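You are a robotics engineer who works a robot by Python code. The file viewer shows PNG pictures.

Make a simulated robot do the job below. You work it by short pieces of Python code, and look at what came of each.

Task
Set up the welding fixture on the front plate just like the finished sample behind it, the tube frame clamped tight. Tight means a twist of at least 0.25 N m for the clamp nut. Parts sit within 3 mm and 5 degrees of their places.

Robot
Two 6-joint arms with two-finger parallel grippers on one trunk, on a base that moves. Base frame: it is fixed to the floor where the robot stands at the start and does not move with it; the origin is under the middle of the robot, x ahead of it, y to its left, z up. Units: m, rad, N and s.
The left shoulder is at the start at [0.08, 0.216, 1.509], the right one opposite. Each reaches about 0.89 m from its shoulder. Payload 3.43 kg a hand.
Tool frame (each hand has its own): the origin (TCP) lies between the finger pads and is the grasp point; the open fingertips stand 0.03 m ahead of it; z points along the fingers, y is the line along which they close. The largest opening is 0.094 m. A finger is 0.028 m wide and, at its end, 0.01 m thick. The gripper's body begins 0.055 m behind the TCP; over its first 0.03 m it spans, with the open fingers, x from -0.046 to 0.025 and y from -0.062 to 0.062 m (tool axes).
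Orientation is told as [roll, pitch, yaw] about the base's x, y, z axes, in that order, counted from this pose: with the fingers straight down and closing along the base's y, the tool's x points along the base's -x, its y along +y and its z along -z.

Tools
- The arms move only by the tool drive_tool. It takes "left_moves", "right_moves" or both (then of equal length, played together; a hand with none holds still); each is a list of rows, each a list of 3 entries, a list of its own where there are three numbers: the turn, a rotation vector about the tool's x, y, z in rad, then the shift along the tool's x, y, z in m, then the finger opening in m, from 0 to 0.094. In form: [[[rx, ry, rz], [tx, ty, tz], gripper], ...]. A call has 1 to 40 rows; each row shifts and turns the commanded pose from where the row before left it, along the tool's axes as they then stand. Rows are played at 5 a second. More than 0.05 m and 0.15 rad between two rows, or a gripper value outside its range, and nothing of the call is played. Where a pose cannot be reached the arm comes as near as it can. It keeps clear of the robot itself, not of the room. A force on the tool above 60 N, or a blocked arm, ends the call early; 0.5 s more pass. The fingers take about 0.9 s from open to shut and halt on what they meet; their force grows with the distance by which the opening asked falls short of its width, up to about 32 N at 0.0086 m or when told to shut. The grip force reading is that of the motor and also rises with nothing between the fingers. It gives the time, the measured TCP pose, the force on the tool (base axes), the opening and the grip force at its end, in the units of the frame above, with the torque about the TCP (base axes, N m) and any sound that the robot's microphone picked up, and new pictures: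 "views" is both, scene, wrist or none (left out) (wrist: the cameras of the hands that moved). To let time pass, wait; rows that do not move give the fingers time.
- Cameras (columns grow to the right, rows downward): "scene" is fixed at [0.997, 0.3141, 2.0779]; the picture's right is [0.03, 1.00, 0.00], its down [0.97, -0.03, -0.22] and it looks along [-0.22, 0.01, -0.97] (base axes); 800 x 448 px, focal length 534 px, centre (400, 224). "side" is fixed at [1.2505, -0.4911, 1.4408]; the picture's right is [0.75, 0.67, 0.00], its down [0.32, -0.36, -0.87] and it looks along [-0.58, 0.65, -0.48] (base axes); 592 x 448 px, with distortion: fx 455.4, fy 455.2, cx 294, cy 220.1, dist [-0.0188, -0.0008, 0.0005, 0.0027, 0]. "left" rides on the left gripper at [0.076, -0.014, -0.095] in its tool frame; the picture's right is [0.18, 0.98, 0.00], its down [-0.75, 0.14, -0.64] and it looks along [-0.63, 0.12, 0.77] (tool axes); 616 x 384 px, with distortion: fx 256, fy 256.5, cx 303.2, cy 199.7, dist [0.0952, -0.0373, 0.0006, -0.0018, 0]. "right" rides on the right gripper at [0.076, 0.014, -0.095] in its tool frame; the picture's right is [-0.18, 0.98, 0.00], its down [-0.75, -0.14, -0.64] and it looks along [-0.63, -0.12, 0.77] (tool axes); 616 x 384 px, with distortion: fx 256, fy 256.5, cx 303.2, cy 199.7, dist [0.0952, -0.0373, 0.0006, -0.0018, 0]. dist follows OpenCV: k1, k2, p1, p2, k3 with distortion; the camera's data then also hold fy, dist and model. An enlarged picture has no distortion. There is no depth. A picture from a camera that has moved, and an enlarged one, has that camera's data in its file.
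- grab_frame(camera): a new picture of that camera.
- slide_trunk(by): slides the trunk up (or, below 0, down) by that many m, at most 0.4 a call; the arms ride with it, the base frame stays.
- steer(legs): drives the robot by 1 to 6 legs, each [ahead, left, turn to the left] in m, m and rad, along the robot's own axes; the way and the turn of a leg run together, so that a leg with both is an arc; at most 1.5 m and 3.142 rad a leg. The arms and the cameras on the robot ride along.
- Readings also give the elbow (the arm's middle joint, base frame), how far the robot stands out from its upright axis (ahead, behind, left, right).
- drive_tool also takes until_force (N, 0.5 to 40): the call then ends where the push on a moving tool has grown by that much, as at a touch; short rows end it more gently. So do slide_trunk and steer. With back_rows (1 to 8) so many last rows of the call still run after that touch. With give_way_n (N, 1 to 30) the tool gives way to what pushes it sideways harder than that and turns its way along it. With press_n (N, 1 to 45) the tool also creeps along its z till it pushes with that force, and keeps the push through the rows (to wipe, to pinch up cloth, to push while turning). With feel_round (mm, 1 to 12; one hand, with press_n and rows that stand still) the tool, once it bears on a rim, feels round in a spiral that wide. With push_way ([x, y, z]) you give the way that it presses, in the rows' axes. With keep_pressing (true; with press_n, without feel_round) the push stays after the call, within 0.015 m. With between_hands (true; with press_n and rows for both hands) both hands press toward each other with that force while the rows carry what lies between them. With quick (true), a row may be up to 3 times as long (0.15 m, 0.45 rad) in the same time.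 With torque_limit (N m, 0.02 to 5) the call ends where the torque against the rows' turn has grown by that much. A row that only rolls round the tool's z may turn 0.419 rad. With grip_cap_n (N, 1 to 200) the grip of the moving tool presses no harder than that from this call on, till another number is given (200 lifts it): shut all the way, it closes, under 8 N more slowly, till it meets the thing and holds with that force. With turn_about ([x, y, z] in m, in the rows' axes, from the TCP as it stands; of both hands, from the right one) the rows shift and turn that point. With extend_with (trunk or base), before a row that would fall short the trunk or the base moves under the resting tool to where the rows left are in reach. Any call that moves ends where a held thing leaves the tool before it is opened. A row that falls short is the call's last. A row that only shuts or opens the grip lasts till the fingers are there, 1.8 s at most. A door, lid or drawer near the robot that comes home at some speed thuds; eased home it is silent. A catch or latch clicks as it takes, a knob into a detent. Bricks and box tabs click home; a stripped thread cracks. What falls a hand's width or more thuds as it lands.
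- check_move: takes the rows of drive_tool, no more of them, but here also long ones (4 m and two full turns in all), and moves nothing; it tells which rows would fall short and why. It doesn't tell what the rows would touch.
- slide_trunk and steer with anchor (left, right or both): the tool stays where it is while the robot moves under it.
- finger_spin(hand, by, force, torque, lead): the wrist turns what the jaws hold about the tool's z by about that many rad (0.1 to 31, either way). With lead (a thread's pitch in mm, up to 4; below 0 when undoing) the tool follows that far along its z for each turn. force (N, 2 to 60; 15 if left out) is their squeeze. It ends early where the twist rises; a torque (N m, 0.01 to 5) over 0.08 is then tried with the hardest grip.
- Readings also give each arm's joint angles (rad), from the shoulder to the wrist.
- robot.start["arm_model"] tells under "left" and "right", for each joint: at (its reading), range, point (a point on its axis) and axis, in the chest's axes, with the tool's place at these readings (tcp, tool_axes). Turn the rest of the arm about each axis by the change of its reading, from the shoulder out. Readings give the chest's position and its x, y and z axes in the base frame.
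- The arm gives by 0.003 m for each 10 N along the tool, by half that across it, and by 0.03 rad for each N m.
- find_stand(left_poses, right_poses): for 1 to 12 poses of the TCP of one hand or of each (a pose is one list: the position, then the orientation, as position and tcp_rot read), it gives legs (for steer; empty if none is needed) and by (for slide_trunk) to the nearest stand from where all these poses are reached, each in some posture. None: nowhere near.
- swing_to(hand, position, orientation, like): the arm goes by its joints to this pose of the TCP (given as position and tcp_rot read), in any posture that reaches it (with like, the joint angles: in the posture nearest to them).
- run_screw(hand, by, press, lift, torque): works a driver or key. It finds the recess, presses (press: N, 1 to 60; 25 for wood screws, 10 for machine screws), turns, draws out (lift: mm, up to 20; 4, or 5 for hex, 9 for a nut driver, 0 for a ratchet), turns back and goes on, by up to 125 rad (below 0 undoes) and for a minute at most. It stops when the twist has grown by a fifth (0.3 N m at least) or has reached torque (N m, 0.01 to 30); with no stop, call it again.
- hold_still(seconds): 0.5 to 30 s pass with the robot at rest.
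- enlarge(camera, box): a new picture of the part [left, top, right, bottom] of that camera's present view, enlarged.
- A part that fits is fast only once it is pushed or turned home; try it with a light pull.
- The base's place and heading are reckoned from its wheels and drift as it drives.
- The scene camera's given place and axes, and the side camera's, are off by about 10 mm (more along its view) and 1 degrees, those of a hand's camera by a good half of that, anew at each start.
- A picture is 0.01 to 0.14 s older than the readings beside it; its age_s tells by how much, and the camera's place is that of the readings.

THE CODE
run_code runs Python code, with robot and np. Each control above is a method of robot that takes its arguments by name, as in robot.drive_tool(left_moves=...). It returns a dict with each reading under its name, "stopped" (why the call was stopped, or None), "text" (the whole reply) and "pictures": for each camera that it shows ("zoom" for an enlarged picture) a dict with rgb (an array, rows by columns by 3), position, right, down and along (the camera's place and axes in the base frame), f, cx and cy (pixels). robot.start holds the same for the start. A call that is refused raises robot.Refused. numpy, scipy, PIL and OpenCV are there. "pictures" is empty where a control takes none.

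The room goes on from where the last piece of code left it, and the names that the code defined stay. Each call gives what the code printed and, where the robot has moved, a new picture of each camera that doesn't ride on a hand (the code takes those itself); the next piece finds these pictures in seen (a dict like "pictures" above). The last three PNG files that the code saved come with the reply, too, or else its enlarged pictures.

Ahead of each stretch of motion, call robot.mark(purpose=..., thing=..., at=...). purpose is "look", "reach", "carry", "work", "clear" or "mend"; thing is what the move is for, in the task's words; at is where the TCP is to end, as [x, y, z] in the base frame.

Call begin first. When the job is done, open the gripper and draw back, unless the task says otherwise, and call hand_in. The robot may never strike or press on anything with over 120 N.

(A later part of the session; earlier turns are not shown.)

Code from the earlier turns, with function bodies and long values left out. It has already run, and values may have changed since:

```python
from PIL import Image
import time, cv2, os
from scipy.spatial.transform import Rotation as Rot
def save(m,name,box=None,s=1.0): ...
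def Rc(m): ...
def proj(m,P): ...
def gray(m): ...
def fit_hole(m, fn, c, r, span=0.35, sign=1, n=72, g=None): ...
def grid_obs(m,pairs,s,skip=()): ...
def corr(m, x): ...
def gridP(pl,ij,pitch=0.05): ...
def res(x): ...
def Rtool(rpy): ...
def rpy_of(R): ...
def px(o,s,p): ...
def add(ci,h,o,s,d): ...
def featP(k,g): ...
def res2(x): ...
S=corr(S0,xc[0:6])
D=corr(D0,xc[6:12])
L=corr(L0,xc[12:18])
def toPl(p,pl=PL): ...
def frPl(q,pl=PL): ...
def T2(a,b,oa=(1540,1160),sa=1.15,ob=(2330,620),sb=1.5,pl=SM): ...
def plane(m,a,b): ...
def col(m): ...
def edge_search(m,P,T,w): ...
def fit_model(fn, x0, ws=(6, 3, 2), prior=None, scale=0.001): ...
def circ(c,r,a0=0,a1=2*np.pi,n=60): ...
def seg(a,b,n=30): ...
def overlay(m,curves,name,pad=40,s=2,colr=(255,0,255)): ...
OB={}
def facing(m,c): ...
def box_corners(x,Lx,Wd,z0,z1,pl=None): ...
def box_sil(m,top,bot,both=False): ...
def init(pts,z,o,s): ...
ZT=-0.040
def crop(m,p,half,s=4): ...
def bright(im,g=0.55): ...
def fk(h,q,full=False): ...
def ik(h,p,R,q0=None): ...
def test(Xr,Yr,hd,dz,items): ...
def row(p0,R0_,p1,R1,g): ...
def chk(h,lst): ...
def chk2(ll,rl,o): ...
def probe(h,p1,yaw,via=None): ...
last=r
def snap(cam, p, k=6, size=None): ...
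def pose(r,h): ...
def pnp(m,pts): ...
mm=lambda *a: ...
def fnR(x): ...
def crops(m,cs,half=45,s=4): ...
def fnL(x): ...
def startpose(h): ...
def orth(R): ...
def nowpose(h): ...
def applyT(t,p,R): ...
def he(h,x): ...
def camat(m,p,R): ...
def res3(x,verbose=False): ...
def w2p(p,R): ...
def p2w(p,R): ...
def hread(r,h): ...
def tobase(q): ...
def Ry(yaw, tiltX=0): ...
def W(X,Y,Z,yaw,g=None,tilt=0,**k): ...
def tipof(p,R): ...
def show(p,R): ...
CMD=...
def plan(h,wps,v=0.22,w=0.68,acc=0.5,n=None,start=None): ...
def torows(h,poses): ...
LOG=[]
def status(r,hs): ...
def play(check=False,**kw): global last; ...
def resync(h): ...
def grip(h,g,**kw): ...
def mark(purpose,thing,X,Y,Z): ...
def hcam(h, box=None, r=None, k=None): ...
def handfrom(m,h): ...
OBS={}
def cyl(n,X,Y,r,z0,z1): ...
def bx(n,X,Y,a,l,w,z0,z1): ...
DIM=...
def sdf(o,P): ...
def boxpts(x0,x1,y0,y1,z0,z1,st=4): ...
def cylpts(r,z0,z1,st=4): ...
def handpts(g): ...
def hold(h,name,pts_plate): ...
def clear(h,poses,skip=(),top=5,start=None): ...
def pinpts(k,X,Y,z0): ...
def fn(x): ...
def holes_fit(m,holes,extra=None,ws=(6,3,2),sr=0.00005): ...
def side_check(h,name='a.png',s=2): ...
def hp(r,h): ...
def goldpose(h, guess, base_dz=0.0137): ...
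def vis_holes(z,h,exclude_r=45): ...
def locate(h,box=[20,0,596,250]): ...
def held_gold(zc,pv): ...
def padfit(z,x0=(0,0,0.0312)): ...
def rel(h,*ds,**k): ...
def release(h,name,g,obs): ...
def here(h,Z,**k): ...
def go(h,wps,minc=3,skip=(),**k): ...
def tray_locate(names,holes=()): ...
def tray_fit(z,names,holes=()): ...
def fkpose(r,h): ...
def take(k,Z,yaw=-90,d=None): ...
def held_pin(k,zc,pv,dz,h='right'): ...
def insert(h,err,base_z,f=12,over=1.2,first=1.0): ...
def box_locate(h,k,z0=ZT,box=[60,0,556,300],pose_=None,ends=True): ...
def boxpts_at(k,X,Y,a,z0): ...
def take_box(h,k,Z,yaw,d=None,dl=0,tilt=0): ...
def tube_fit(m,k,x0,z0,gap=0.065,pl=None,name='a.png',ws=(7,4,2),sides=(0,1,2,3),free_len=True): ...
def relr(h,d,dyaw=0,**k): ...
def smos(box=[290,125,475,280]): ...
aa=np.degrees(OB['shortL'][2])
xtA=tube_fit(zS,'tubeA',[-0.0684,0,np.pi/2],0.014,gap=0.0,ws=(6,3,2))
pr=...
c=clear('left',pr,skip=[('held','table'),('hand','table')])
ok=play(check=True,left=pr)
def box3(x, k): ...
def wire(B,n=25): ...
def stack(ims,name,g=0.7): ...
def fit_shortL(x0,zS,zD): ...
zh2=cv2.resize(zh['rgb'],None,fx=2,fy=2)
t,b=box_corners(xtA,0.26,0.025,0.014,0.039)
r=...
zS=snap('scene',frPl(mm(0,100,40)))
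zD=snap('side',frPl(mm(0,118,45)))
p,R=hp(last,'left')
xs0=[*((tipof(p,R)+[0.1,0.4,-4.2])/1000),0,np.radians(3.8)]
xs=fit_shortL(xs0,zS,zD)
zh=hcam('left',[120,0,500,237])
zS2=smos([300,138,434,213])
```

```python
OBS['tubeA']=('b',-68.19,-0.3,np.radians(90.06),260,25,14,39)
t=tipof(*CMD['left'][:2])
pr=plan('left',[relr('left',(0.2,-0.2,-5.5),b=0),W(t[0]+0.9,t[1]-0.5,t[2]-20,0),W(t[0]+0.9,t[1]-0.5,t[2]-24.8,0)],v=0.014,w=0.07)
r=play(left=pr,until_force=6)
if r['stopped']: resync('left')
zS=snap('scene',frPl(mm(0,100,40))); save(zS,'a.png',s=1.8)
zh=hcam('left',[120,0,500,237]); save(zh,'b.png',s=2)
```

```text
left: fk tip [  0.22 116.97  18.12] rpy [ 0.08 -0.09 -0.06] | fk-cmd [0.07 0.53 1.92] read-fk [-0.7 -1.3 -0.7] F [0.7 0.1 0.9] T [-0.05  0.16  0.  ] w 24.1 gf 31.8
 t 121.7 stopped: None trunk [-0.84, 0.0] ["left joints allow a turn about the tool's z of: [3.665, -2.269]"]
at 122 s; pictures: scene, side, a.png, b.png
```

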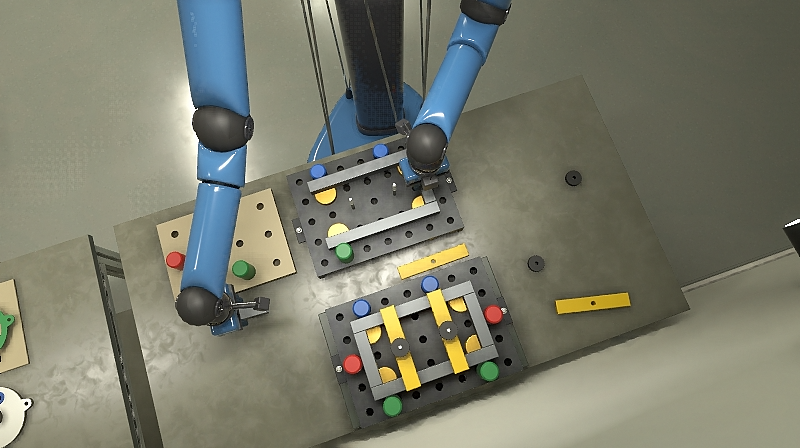

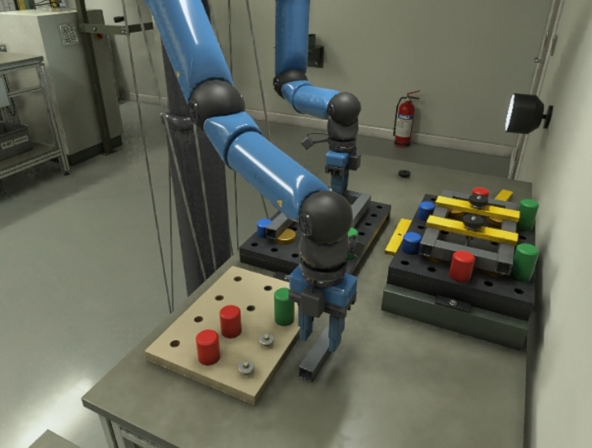

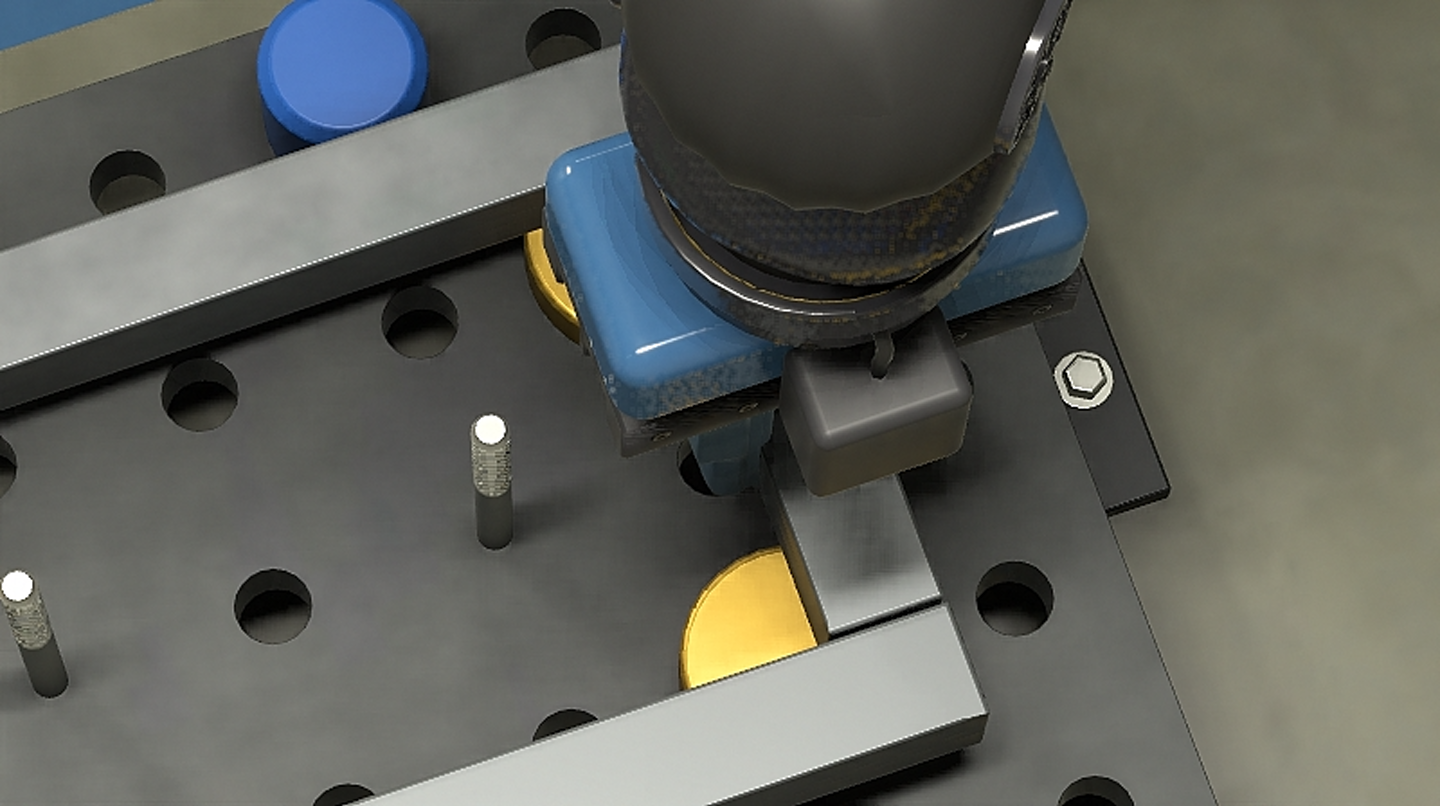

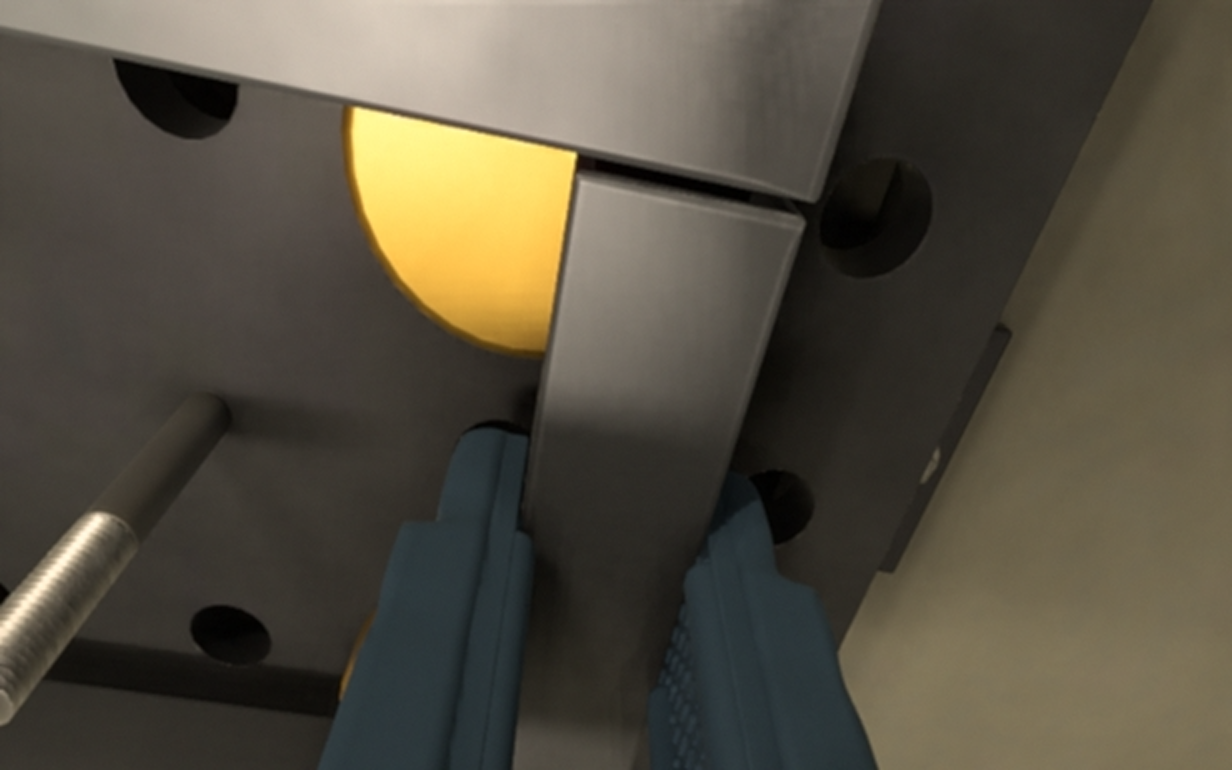

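```python
mark('clear','left short tube',0,118,60)
release('left','shortL',38,('b',0,117,0,109,25,14,39)); resync('left')
xa,ya=OB['bar2'][:2]*1000; aa=np.degrees(OB['bar2'][2])
mark('reach','far clamp bar',xa,ya,-39)
pr=plan('left',[here('left',66,b=0.016),W(130,250,62,30,b=0.06),W(305,372,30,aa,46)])
assert clear('left',pr)>2 and play(check=True,left=pr)
r=play(left=pr)
pR0=hp(last,'right')[0]; pL0=hp(last,'left')[0]
r=robot.slide_trunk(by=-0.12,anchor='both'); last=r; LOG.append(r); status(r,['left','right']); print(r['chest position'])
zS=smos([300,138,455,262])
xtA=tube_fit(zS,'tubeA',[-0.0682,0,np.pi/2],0.014,gap=0.0,ws=(5,3,2),name=None); xtB=tube_fit(zS,'tubeB',[0.068,0,np.pi/2],0.014,gap=0.0,ws=(5,3,2),name=None)
xsL=tube_fit(zS,'shortL',[0,0.1172,0],0.014,gap=0.0,ws=(4,2,2),name=None); save(zS,'a.png',s=1.3)
```

```text
left: fk tip [ -0.3  117.43  17.16] rpy [ 0.2   0.04 -0.06] | fk-cmd [-0.38  0.92  0.96] read-fk [ 0.5 -1.9 -0.7] F [ 0.5 -0.   0.1] T [ 0.   -0.03  0.  ] w 38.3 gf 0.1
 t 122.7 stopped: None trunk [-0.84, 0.0] ["left joints allow a turn about the tool's z of: [3.665, -2.269]"]
 clear: [(6.0, 'hand', 'shortL', 'row2'), (11.8, 'hand', 'gold3', 'row1'), (12.4, 'hand', 'gold4', 'row1'), (18.9, 'hand', 'plate', 'row1'), (25.7, 'hand', 'tubeB', 'row4')]
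14 rows: every row is in reach
 left: fk tip [304.13 373.22  29.16] rpy [-0.12  0.27 77.28] | fk-cmd [-0.9   1.37 -0.84] read-fk [ 0.8 -1.1  0.3] F [ 0.8 -0.  -0.5] T [ 0.    0.01 -0.01] w 46.3 gf 0.1
 t 126.0 stopped: None trunk [-0.84, 0.0] ["left joints allow a turn about the tool's z of: [4.189, -1.745]"]
 left: fk tip [305.46 372.41  30.06] rpy [-0.22  0.21 77.13] | fk-cmd [0.37 0.54 0.06] read-fk [ 1.  -0.  -0.9] F [ 0.7  0.5 -0.6] T [ 0.   -0.02  0.02] w 46.3 gf 0.0
 right: fk tip [ 145.83 -360.85   -0.13] rpy [  0.23   0.2  -92.87] | fk-cmd [-0.36  0.34 -0.13] read-fk [-0.3 -0.9 -2.2] F [0.1 1.6 0.2] T [-0.    0.03  0.06] w 40.6 gf 0.0
 t 128.5 stopped: None trunk [-0.72, 0.12] []
[0.3014, 0.2784, 1.3913]
 tubeA: X -68.84 Y -0.20 angle 90.43 e 0.23 [260.0945]
 tubeB: X 67.93 Y 0.06 angle 90.12 e 0.32 [259.3276]
 shortL: X 0.07 Y 117.23 angle 0.28 e 0.30 [110.657]
at 128 s; pictures: scene, side, a.png
```

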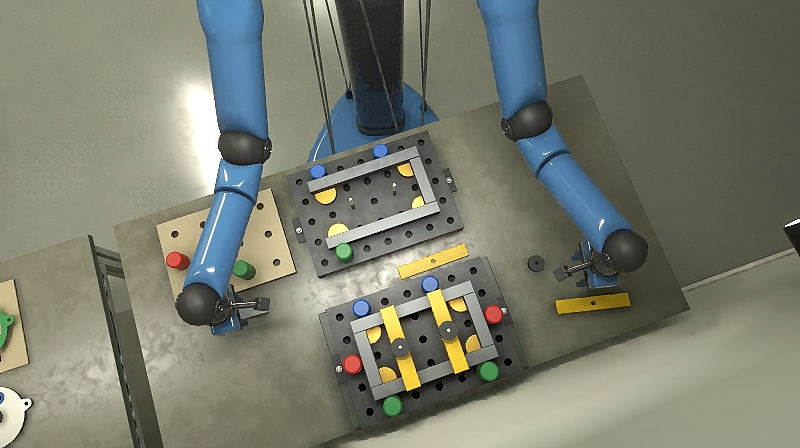

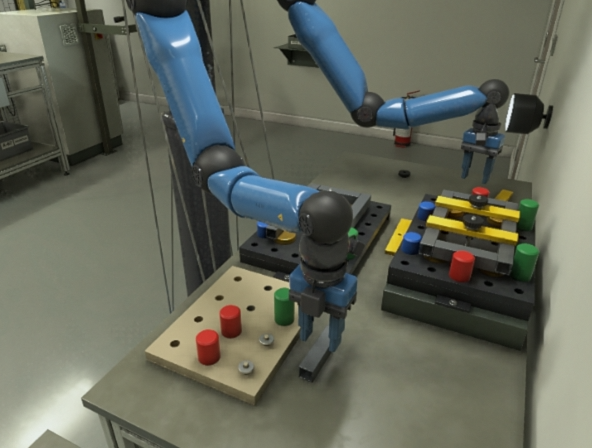

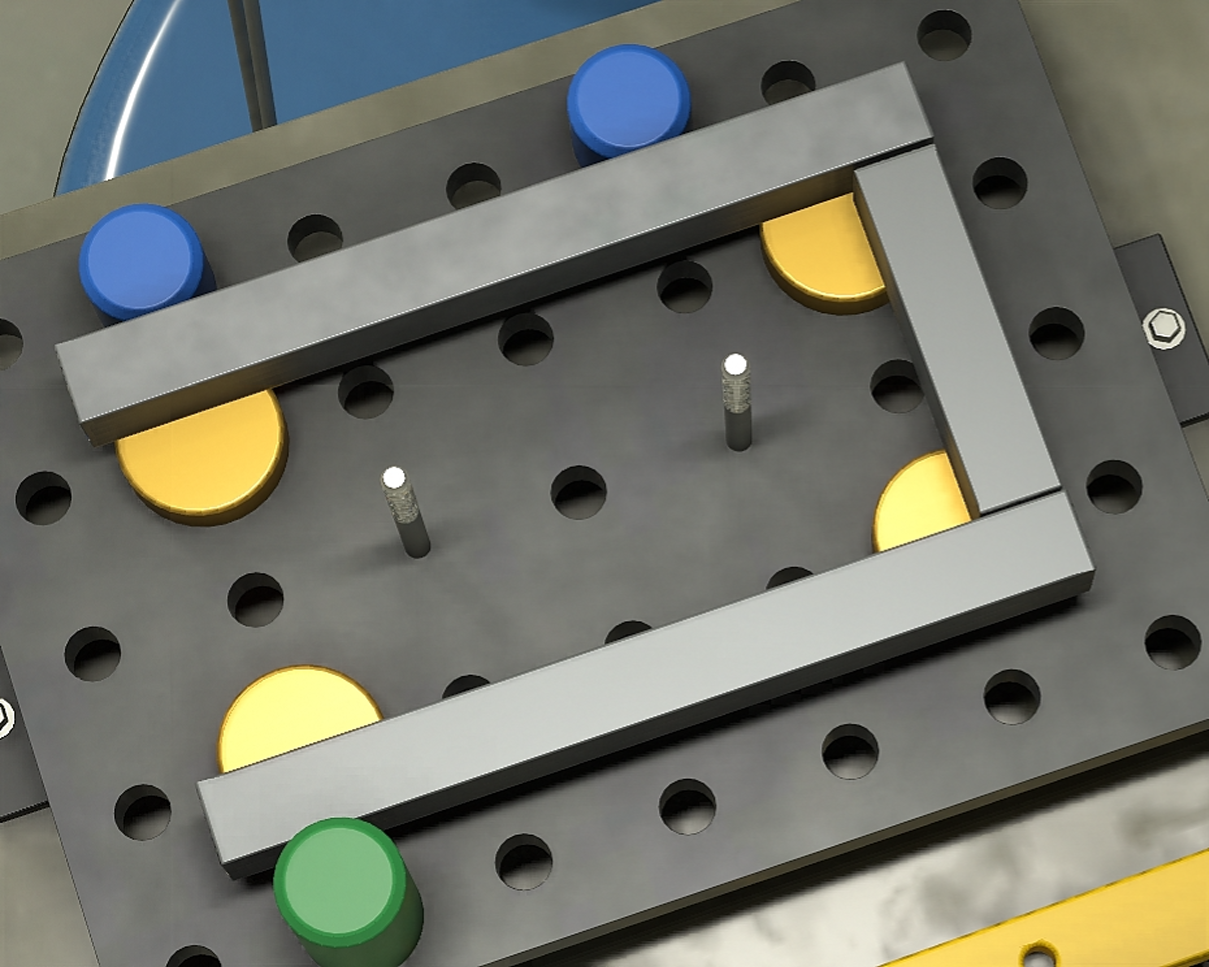

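```python
OBS['tubeA']=('b',-68.84,-0.2,np.radians(90.43),260,25,14,39); OBS['shortL']=('b',0,117.2,0.005,109,25,14,39)
resync('left'); resync('right')
pr=plan('left',[W(xa,ya,10,aa,46,b=0.02),W(xa,ya,-20,aa)])
assert clear('left',pr)>2 and play(check=True,left=pr)
r=play(left=pr)
def bar_locate(h,k,box=[60,0,556,300]):
    z=hcam(h,box); l,w_,hh=np.array(DIM[k])/1000; t,b=box_corners(OB[k],l,w_,ZT,ZT+hh); c=t.mean(0)
    a=(t[1]-t[0])/l
    ex=[circ(c,0.0052)]
    for i,j in((0,1),(3,2)):
        P,T=seg(t[i],t[j],80); u=proj(z,P); d=(z['position']-c); dd=(P-c)@a*np.sign(d@a)
        ex.append((P[dd>0.02],T[dd>0.02]))
    zc,x,e=holes_fit(z,[],ex,ws=(6,3,2))
    im=cv2.resize(z['rgb'],None,fx=2,fy=2)
    for P,T in ex:
        for u in (proj(zc,P)+0.5)*2: cv2.circle(im,(int(u[0]),int(u[1])),1,(255,0,255),-1)
        for u in (proj(z,P)+0.5)*2: cv2.circle(im,(int(u[0]),int(u[1])),1,(0,0,255),-1)
    Image.fromarray(im).save('a.png')
    p,R=handfrom(zc,h); d=(p-hp(last,h)[0])*1000; print(' vis',show(p,R),'vis-fk',np.round(d,2)); return d
d=bar_locate('left','bar2')
side_check('left','b.png')
```

```text
clear: [(11.3, 'hand', 'bar2', 'row5'), (20.0, 'hand', 'table', 'row5'), (37.0, 'hand', 'wall', 'row5'), (70.4, 'hand', 'nutB', 'row1'), (93.8, 'hand', 'sample', 'row5')]
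5 rows: every row is in reach
 left: fk tip [379.61 392.48 -20.28] rpy [-0.12  0.26 77.12] | fk-cmd [-0.11  0.13 -0.28] read-fk [-0.8 -0.2 -0.6] F [0.2 0.  0.3] T [ 0.01 -0.02 -0.01] w 46.3 gf 0.0
 t 129.8 stopped: None trunk [-0.72, 0.12] ["left joints allow a turn about the tool's z of: [4.189, -1.745]"]
 vis tip [378.12 393.23 -20.54] rpy [-0.12  0.26 77.12] vis-fk [-1.49  0.75 -0.26]
px per mm 3.9107282641678514
at 130 s; pictures: scene, side, a.png, b.png
```

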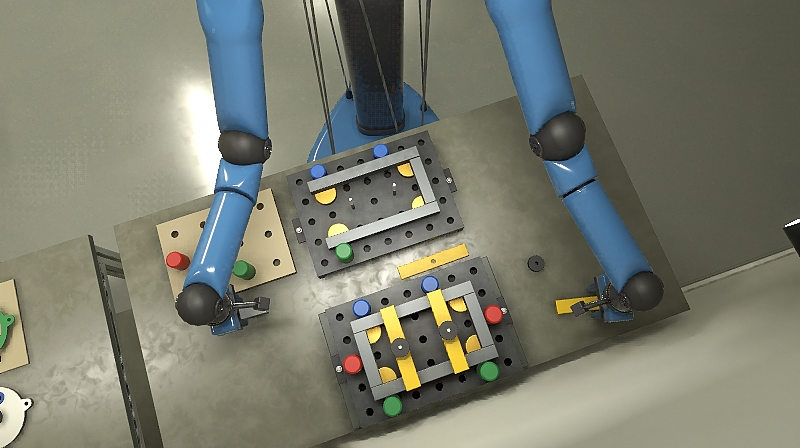

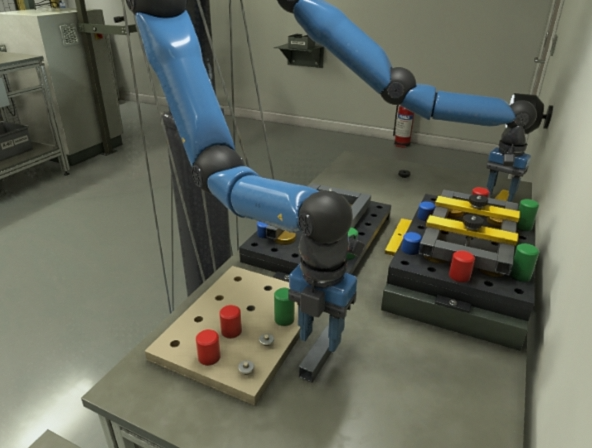

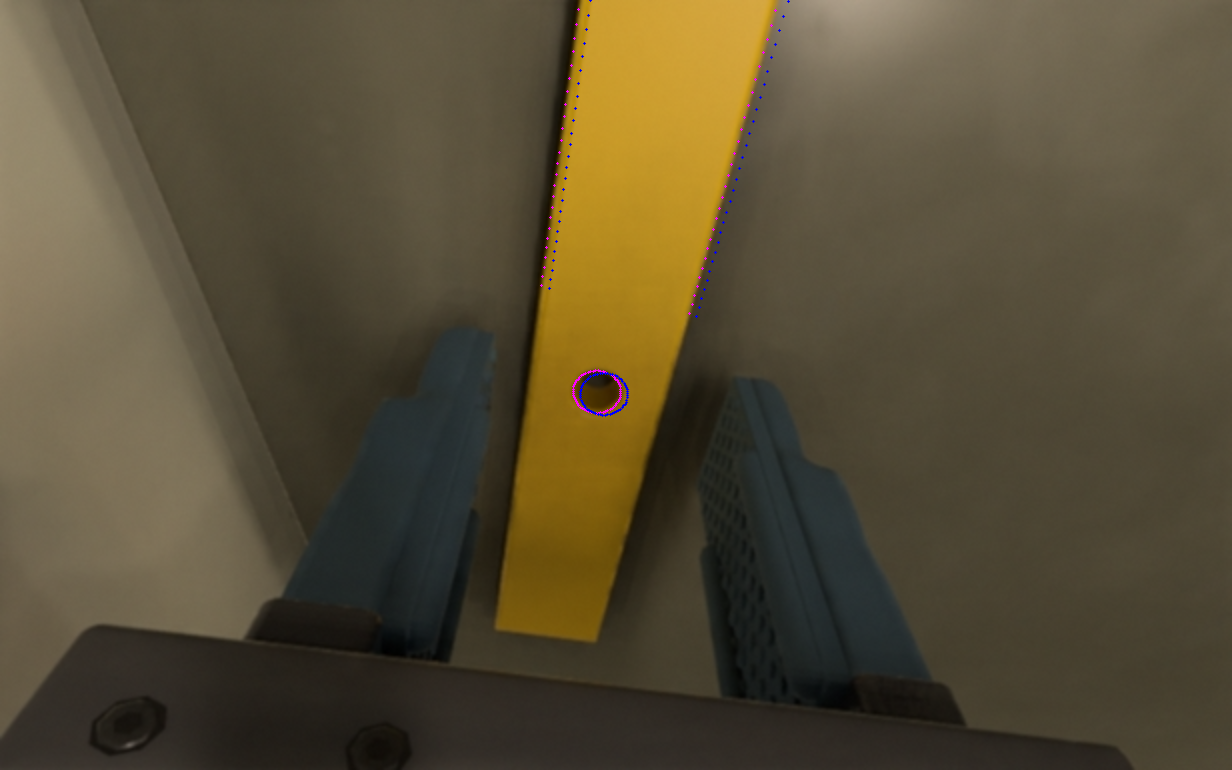

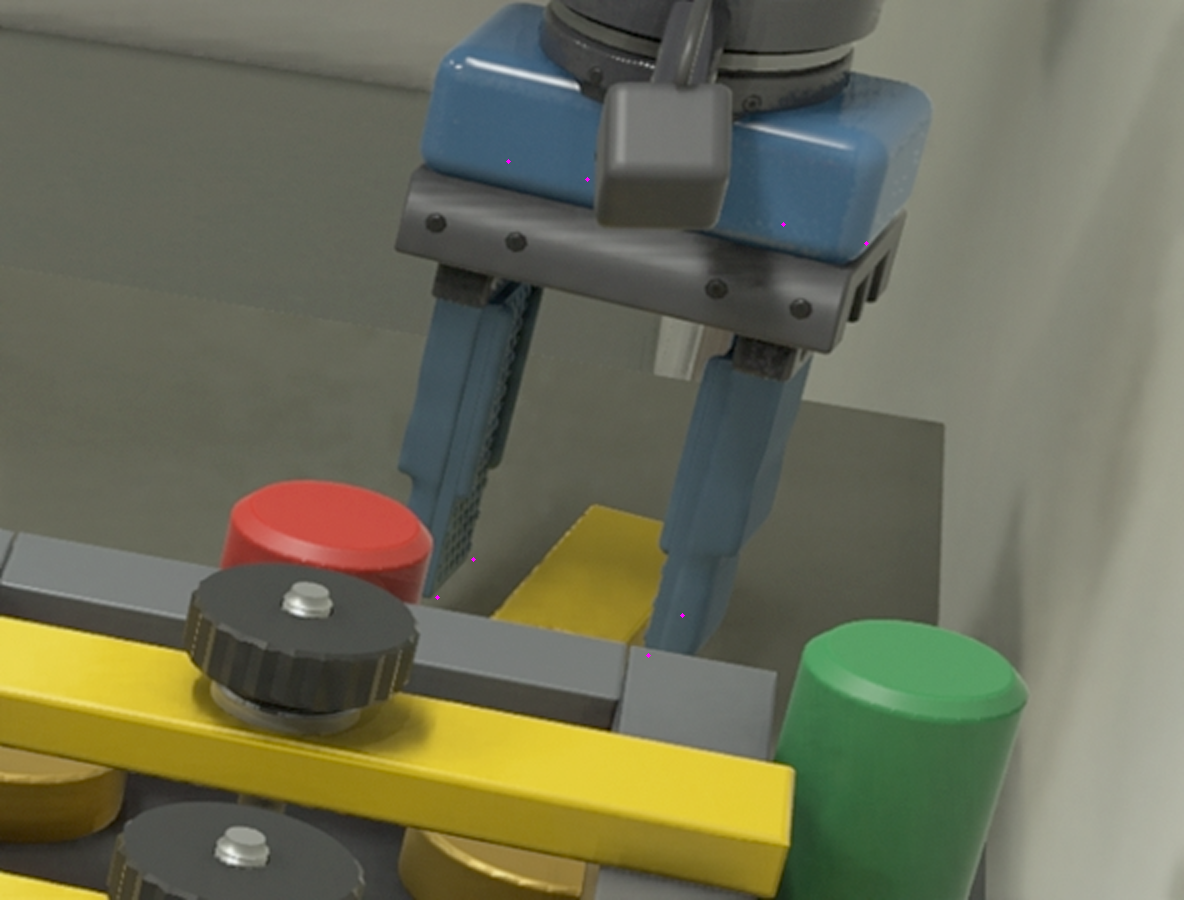

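```python
take_box('left','bar2',-39,aa,d=[-1.5,0.7,-0.1])
zA=hcam('left',[170,60,450,235])
mark('carry','left clamp bar',0,50,40)
pr=plan('left',[here('left',-15,v=0.06,b=0.015),W(305,372,-5,aa-10)],v=0.16,acc=0.4)
clear('left',pr,skip=[('held','table'),('hand','table')])
r=play(left=pr); assert not r['stopped']
zB=hcam('left',[170,60,450,235]); Image.fromarray(np.hstack([zA['rgb'],zB['rgb']])).save('a.png')
r=robot.slide_trunk(by=0.12,anchor='right'); last=r; LOG.append(r); status(r,['left','right']); print(r['chest position'])
```

```text
clear: [(1.0, 'hand', 'table', 'row2'), (7.6, 'hand', 'bar2', 'row1'), (37.0, 'hand', 'wall', 'row2'), (86.4, 'hand', 'sample', 'row2'), (99.6, 'hand', 'nutB', 'row2')]
 left: fk tip [380.2  392.37 -39.82] rpy [ 0.23 -0.34 77.69] | fk-cmd [ 0.59 -0.33 -0.83] read-fk [ 1.  -1.   0.3] F [ 0.2 -0.3  1.1] T [-0.03 -0.03  0.  ] w 46.3 gf 0.0
 t 130.6 stopped: None trunk [-0.72, 0.12] ["left joints allow a turn about the tool's z of: [4.189, -1.745]"]
 left: fk tip [380.75 391.5  -39.98] rpy [-0.06 -0.2  77.6 ] | fk-cmd [ 1.01 -1.09 -0.98] read-fk [ 0.2 -0.   0.3] F [0.2 0.2 3.7] T [ 0.04  0.04 -0.01] w 29.4 gf 31.8
 t 131.6 stopped: None trunk [-0.72, 0.12] ["left joints allow a turn about the tool's z of: [4.189, -1.745]"]
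 clear: [(18.4, 'held', 'nutB', 'row5'), (37.0, 'hand', 'wall', 'row1'), (52.0, 'hand', 'nutB', 'row6'), (57.8, 'held', 'wall', 'row1'), (86.1, 'hand', 'sample', 'row6')]
 left: fk tip [307.25 370.52  -4.02] rpy [ 0.19 -0.01 67.39] | fk-cmd [ 2.34 -1.53  0.98] read-fk [-0.1 -1.5 -2.3] F [-0.2  0.6 -0.8] T [-0.02 -0.    0.02] w 29.4 gf 32.0
 t 133.3 stopped: None trunk [-0.72, 0.12] ["left joints allow a turn about the tool's z of: [4.014, -1.92]"]
 left: fk tip [306.85 370.47 113.47] rpy [ 0.19 -0.02 67.45] | fk-cmd [  1.94  -1.58 118.47] read-fk [ 0.2 -0.5 -2. ] F [ 0.6 -0.6 -1.1] T [0.03 0.02 0.01] w 29.4 gf 32.2
 right: fk tip [ 145.56 -360.09   -3.1 ] rpy [  0.07   0.28 -92.81] | fk-cmd [-0.19  0.72 -2.96] read-fk [ 0.8 -1.9 -1. ] F [-0.2 -0.3  0.5] T [0.01 0.02 0.01] w 40.6 gf 0.0
 t 135.6 stopped: None trunk [-0.84, 0.0] []
[0.3028, 0.2801, 1.5091]
at 136 s; pictures: scene, side, a.png
```

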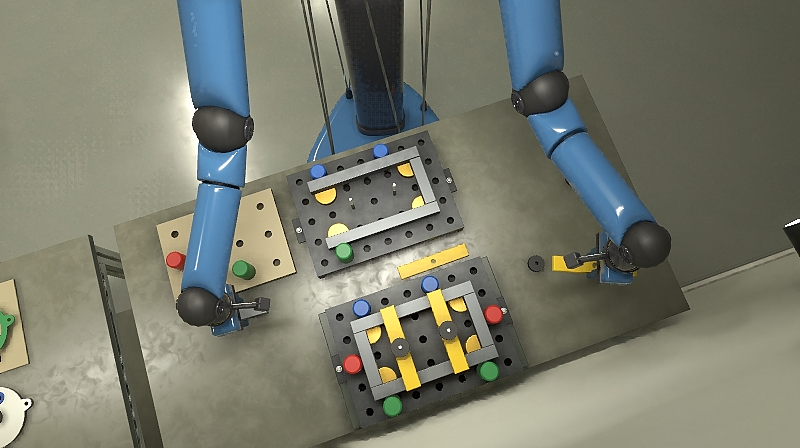

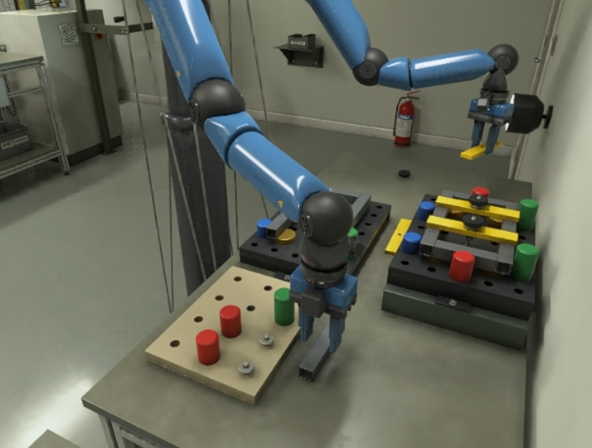

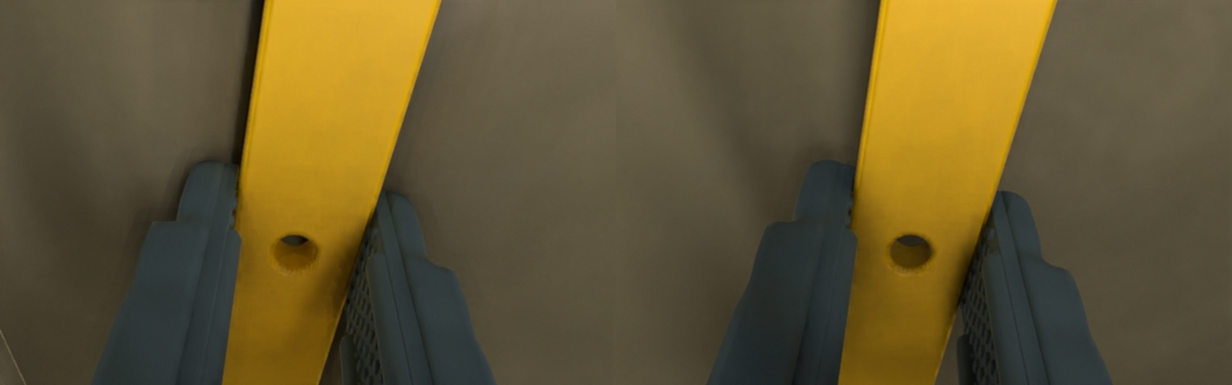

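```python
resync('left'); resync('right')
pr=plan('left',[W(110,210,106,20,b=0.08),W(0,50,100,0,b=0.016),W(0,50,80,0,v=0.08)],v=0.2,acc=0.4,w=0.6)
c=clear('left',pr); ok=play(check=True,left=pr); assert c>2.5 and ok
r=play(left=pr); assert not r['stopped']
zS=smos([330,130,464,240]); zD=snap('side',frPl(mm(0,50,80))); zh=hcam('left',[170,60,450,235])
save(zS,'a.png',s=1.6); save(zD,'b.png',s=2); save(zh,'c.png',s=2)
```

```text
clear: [(5.7, 'held', 'stud2', 'row15'), (12.1, 'hand', 'stud2', 'row15'), (40.7, 'held', 'tubeB', 'row15'), (41.2, 'held', 'tubeA', 'row15'), (48.3, 'held', 'blue2', 'row15')]
15 rows: every row is in reach
 left: fk tip [-0.21 50.67 79.45] rpy [-0.   -0.02  0.04] | fk-cmd [-0.22  0.67 -0.55] read-fk [ 0.2 -1.6 -1. ] F [-0.1 -0.9 -2. ] T [-0.04 -0.01  0.03] w 29.4 gf 32.0
 t 139.0 stopped: None trunk [-0.84, 0.0] ["left joints allow a turn about the tool's z of: [3.84, -2.094]"]
at 139 s; pictures: scene, side, a.png, b.png, c.png
```

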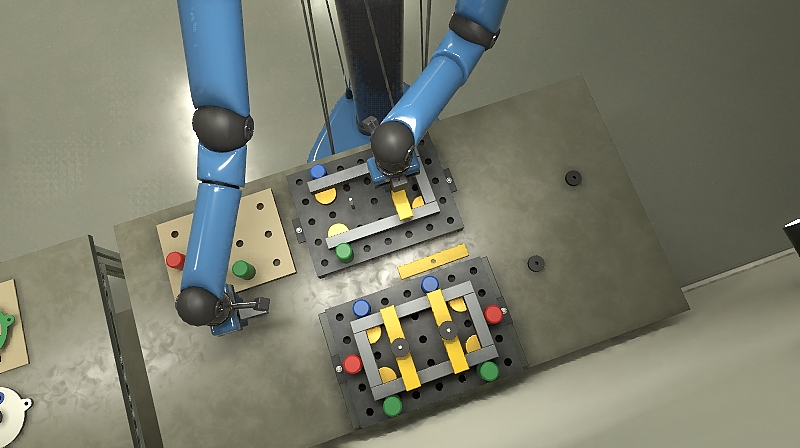

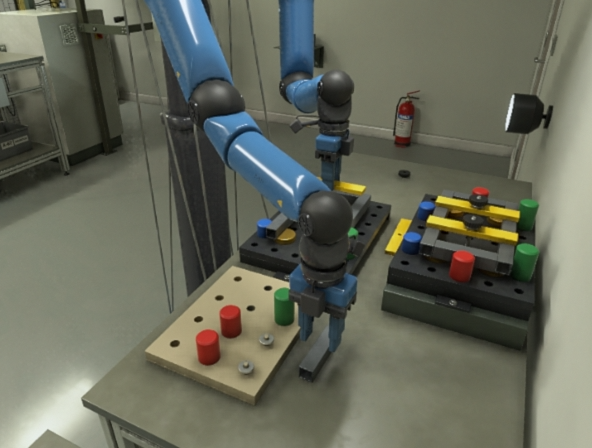

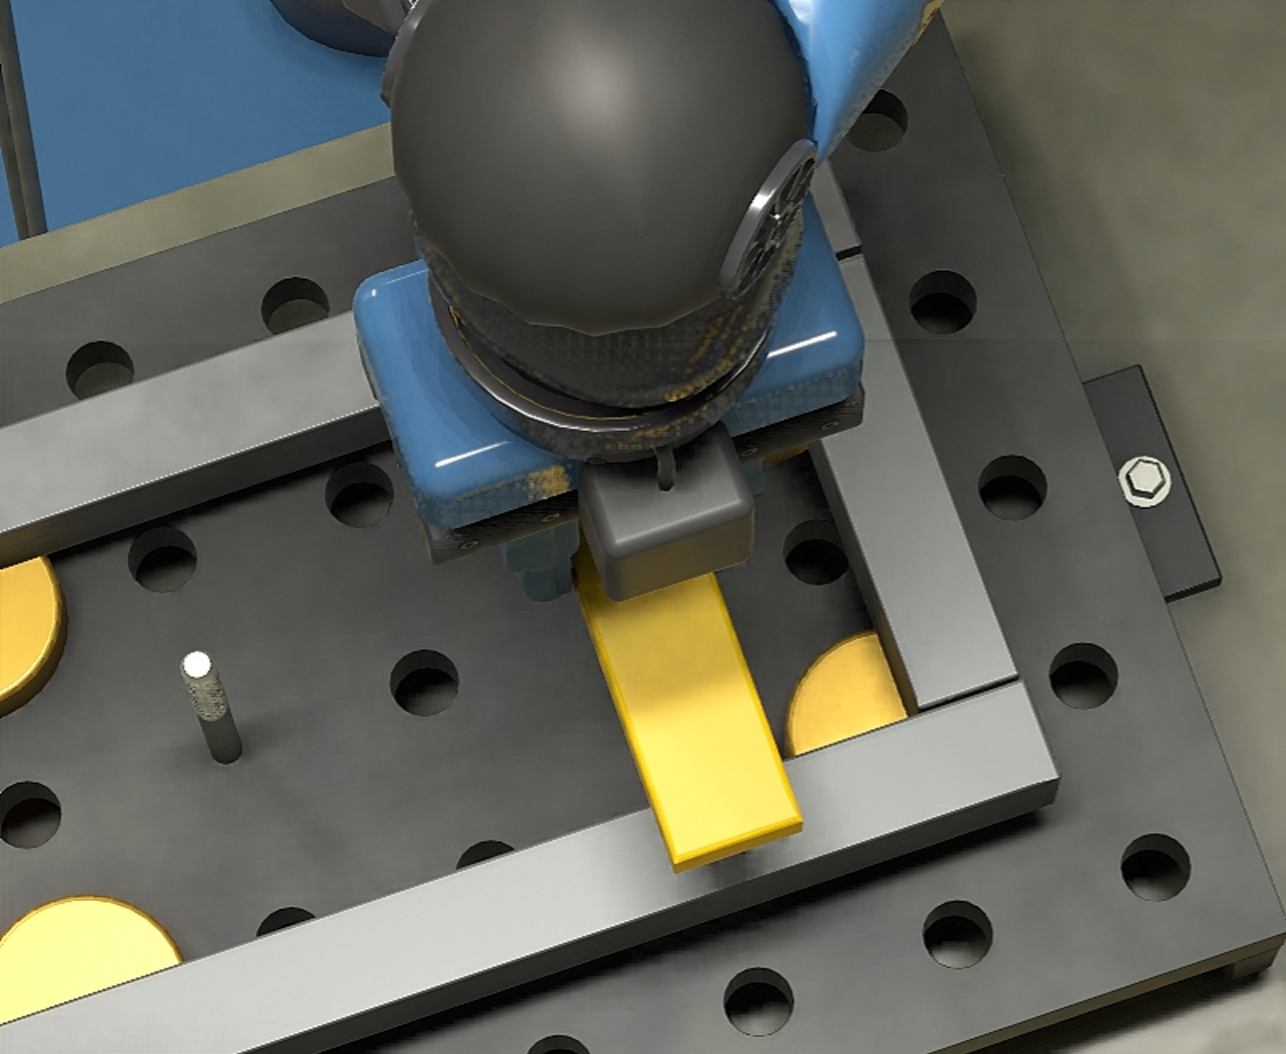

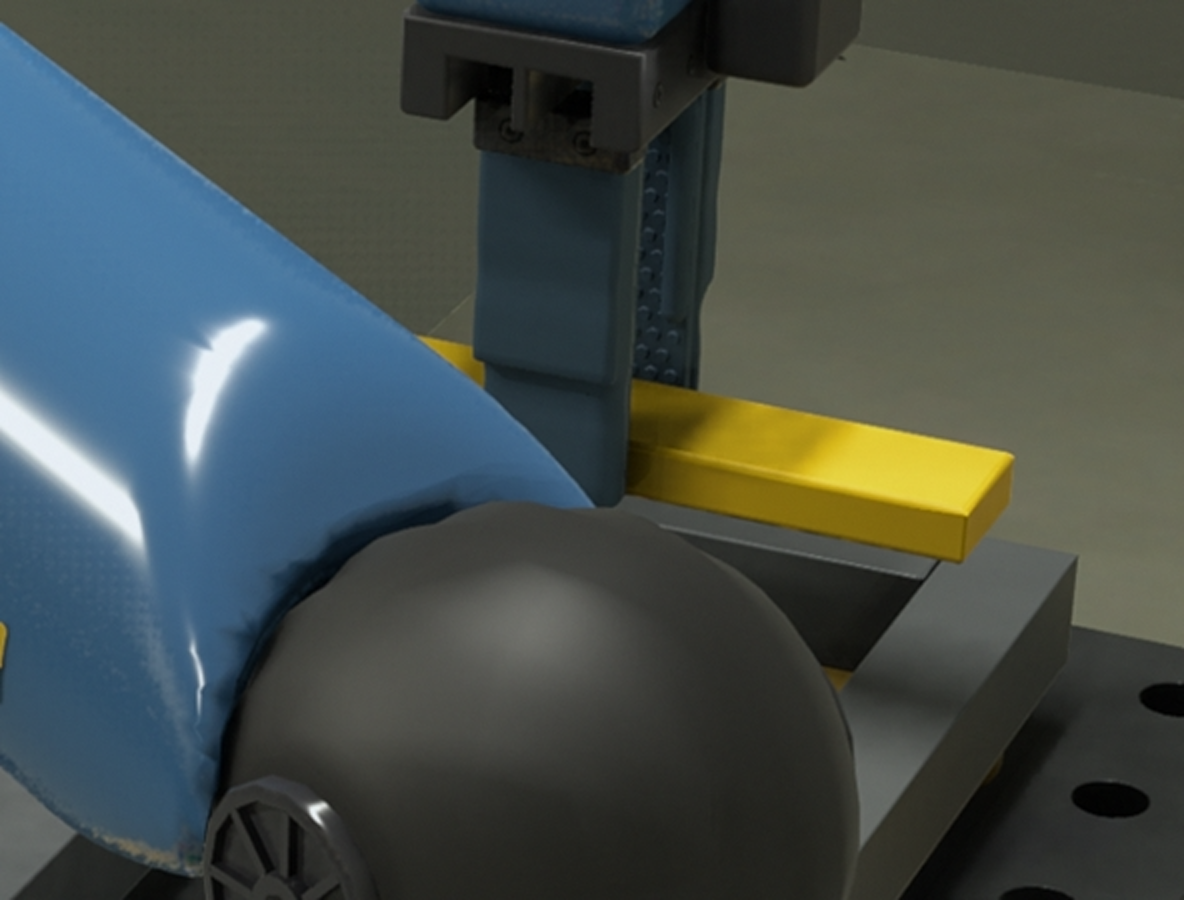

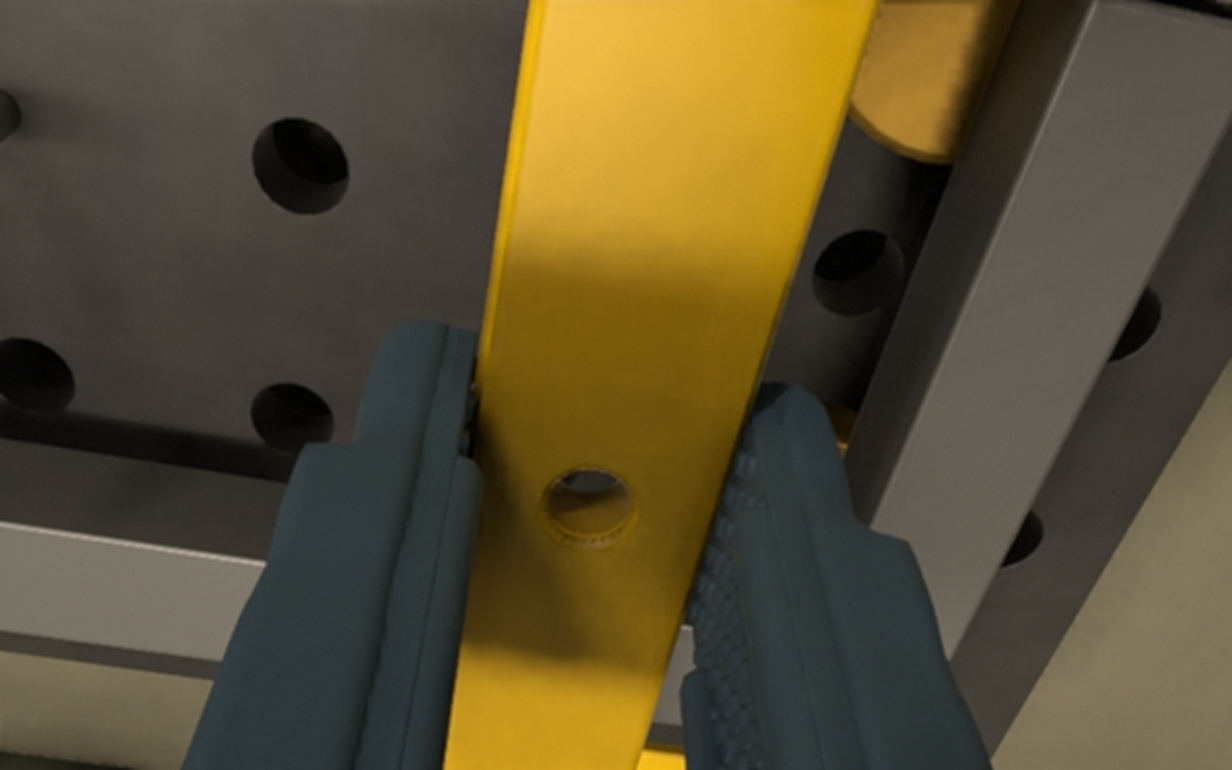

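```python
DIM['bar1']=DIM['bar2']=(165.7,30.2,12)
def fit_bar(k,x0,zS,zD,a0=0.35):
    def fn(x):
        B=box3(x,k)
        return [(zS,*seg(B(1,-1,0.04),B(1,1,0.04))),(zS,*seg(B(a0,1,0.96),B(1,1,0.96))),(zS,*seg(B(a0,-1,0.04),B(1,-1,0.04))),
                (zD,*seg(B(0.25,-1,0.02),B(1,-1,0.02))),(zD,*seg(B(0.25,1,0.98),B(1,1,0.98))),(zD,*seg(B(1,1,0),B(1,1,1),10)),(zD,*seg(B(1,-1,0.02),B(1,1,0.02),14))]
    x,e,n=fit_model(fn,x0,ws=(7,4,2),prior=lambda x:np.repeat([(x[3]-x0[3])/0.01,(x[4]-x0[4])/0.01,(x[5]-x0[5])/0.005],3)); B=box3(x,k)
    print(' bar',x[:3]*1000,np.degrees(x[3:]),e)
    stack([overlay(m,[P for mm_,P,T in fn(x) if mm_ is m],None,s=3) for m in(zS,zD)],'a.png',1); return x
xb=fit_bar('bar2',[0,0.0505,0.0795,0,0,0],zS,zD)
zc,pv=locate('left',[120,0,500,237])
def hole_in_hand(zc,ztop,c0,r0=0.005,h='left'):
    z2=camat(hcam(h,[240,140,380,227]),zc['position'],Rc(zc))
    def fn(x): return [(z2,*circ(frPl([x[0],x[1],ztop/1000]),x[2],n=90))]
    x,e,n=fit_model(fn,[c0[0]/1000,c0[1]/1000,r0],ws=(12,6,3)); print(' hole by hand camera',x*1000,e)
    overlay(z2,[fn(x)[0][1]],'b.png',pad=80,s=3); return x*1000
hole_in_hand(zc,tipof(*pv)[2]+12,xb[:2]*1000)
for k,Y in(('stud1',-50),('stud2',50)):
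    x,e,n=fit_model(lambda x:[(S,*circ(frPl(x[:3]),x[3])),(D,*circ(frPl(x[:3]),x[3],facing(D,frPl(x[:3]))+1.6,facing(D,frPl(x[:3]))+4.7)),(L,*circ(frPl(x[:3]),x[3]))],[0,Y/1000,0.074,0.003],ws=(3,2)); print(k,x*1000,e)
```

```text
bar [-0.9251 50.3897 78.3865] [ 0.0395 -0.0691 -0.9438] 0.27804404540724237
 vis 2 holes tip [-1.81 51.14 81.1 ] rpy [-0.   -0.02  0.04] vis-fk [-1.6   0.47  1.65]
 hole by hand camera [-2.4456 50.9485  4.6819] 0.2702821308337829
stud1 [  0.0401 -49.9819  74.2538   2.9918] 0.2251033666484119
stud2 [ 0.069  50.0662 74.1155  2.9795] 0.22882373323184074
at 139 s; pictures: a.png, b.png
```

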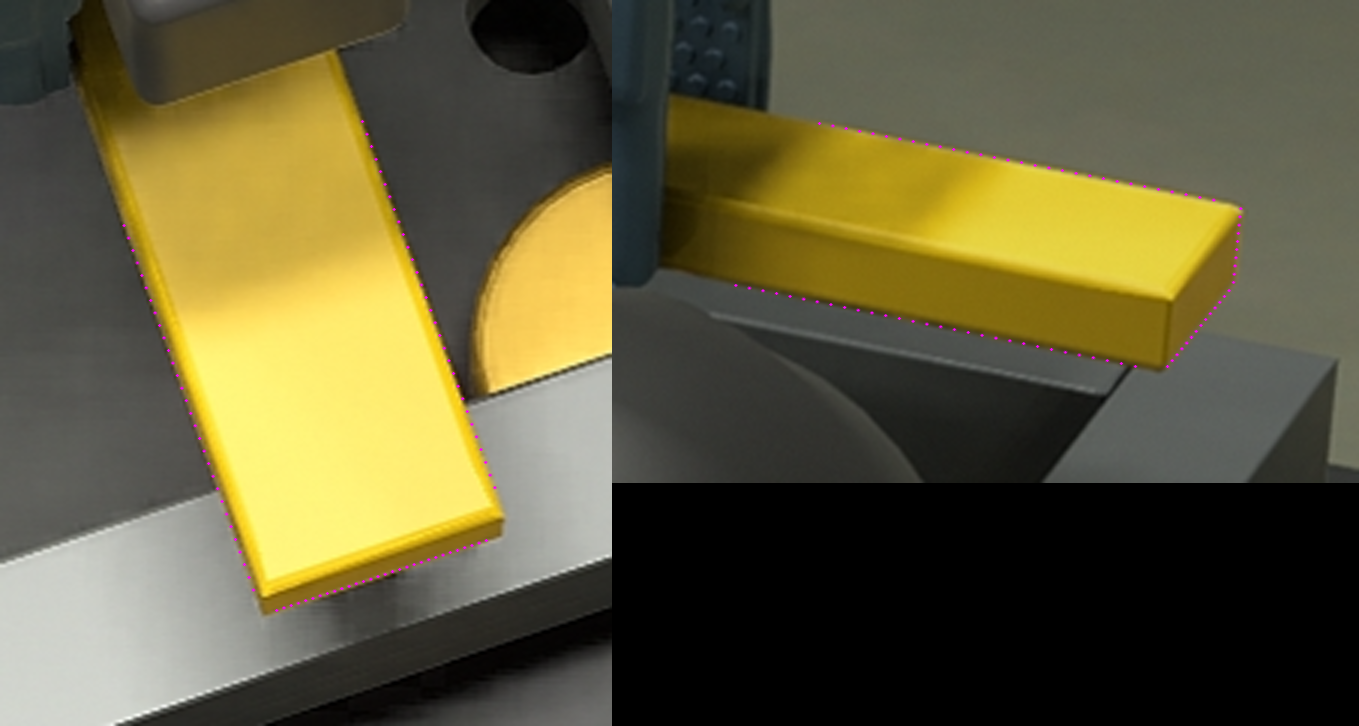

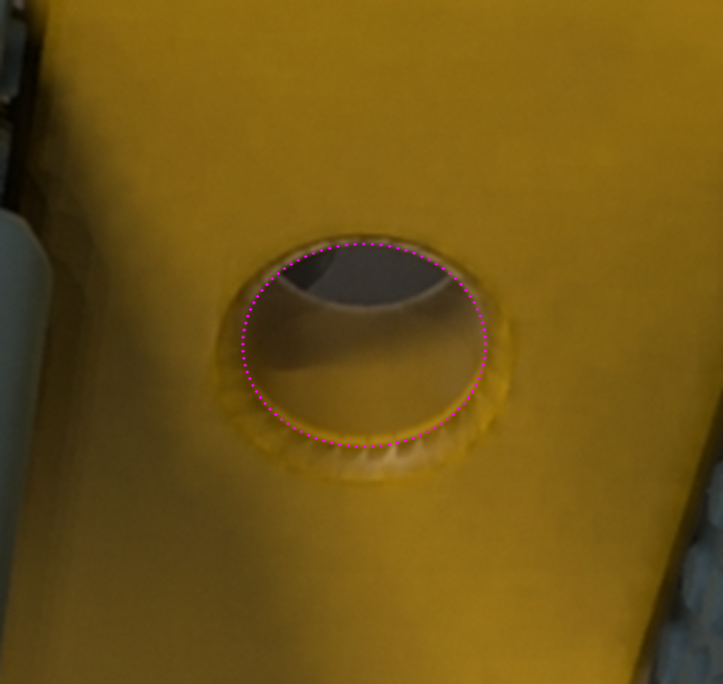

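```python
r=insert('left',[-0.75,0.4],xb[2]*1000-39,f=8,over=1.0,first=1.5)
zS=smos([330,130,464,240]); save(zS,'a.png',s=1.4); save(hcam('left',[120,0,500,237]),'b.png',s=1.6)
```

```text
left: fk tip [ 1.45 49.79 40.08] rpy [-0.03 -0.26  0.08] | fk-cmd [0.56 0.21 0.46] read-fk [ 0.2 -2.1 -1.1] F [0.4 0.2 0.1] T [ 0.05 -0.08  0.  ] w 29.4 gf 31.8
 t 141.3 stopped: None trunk [-0.84, 0.0] ["left joints allow a turn about the tool's z of: [3.84, -2.094]"]
at 141 s; pictures: scene, side, a.png, b.png
```

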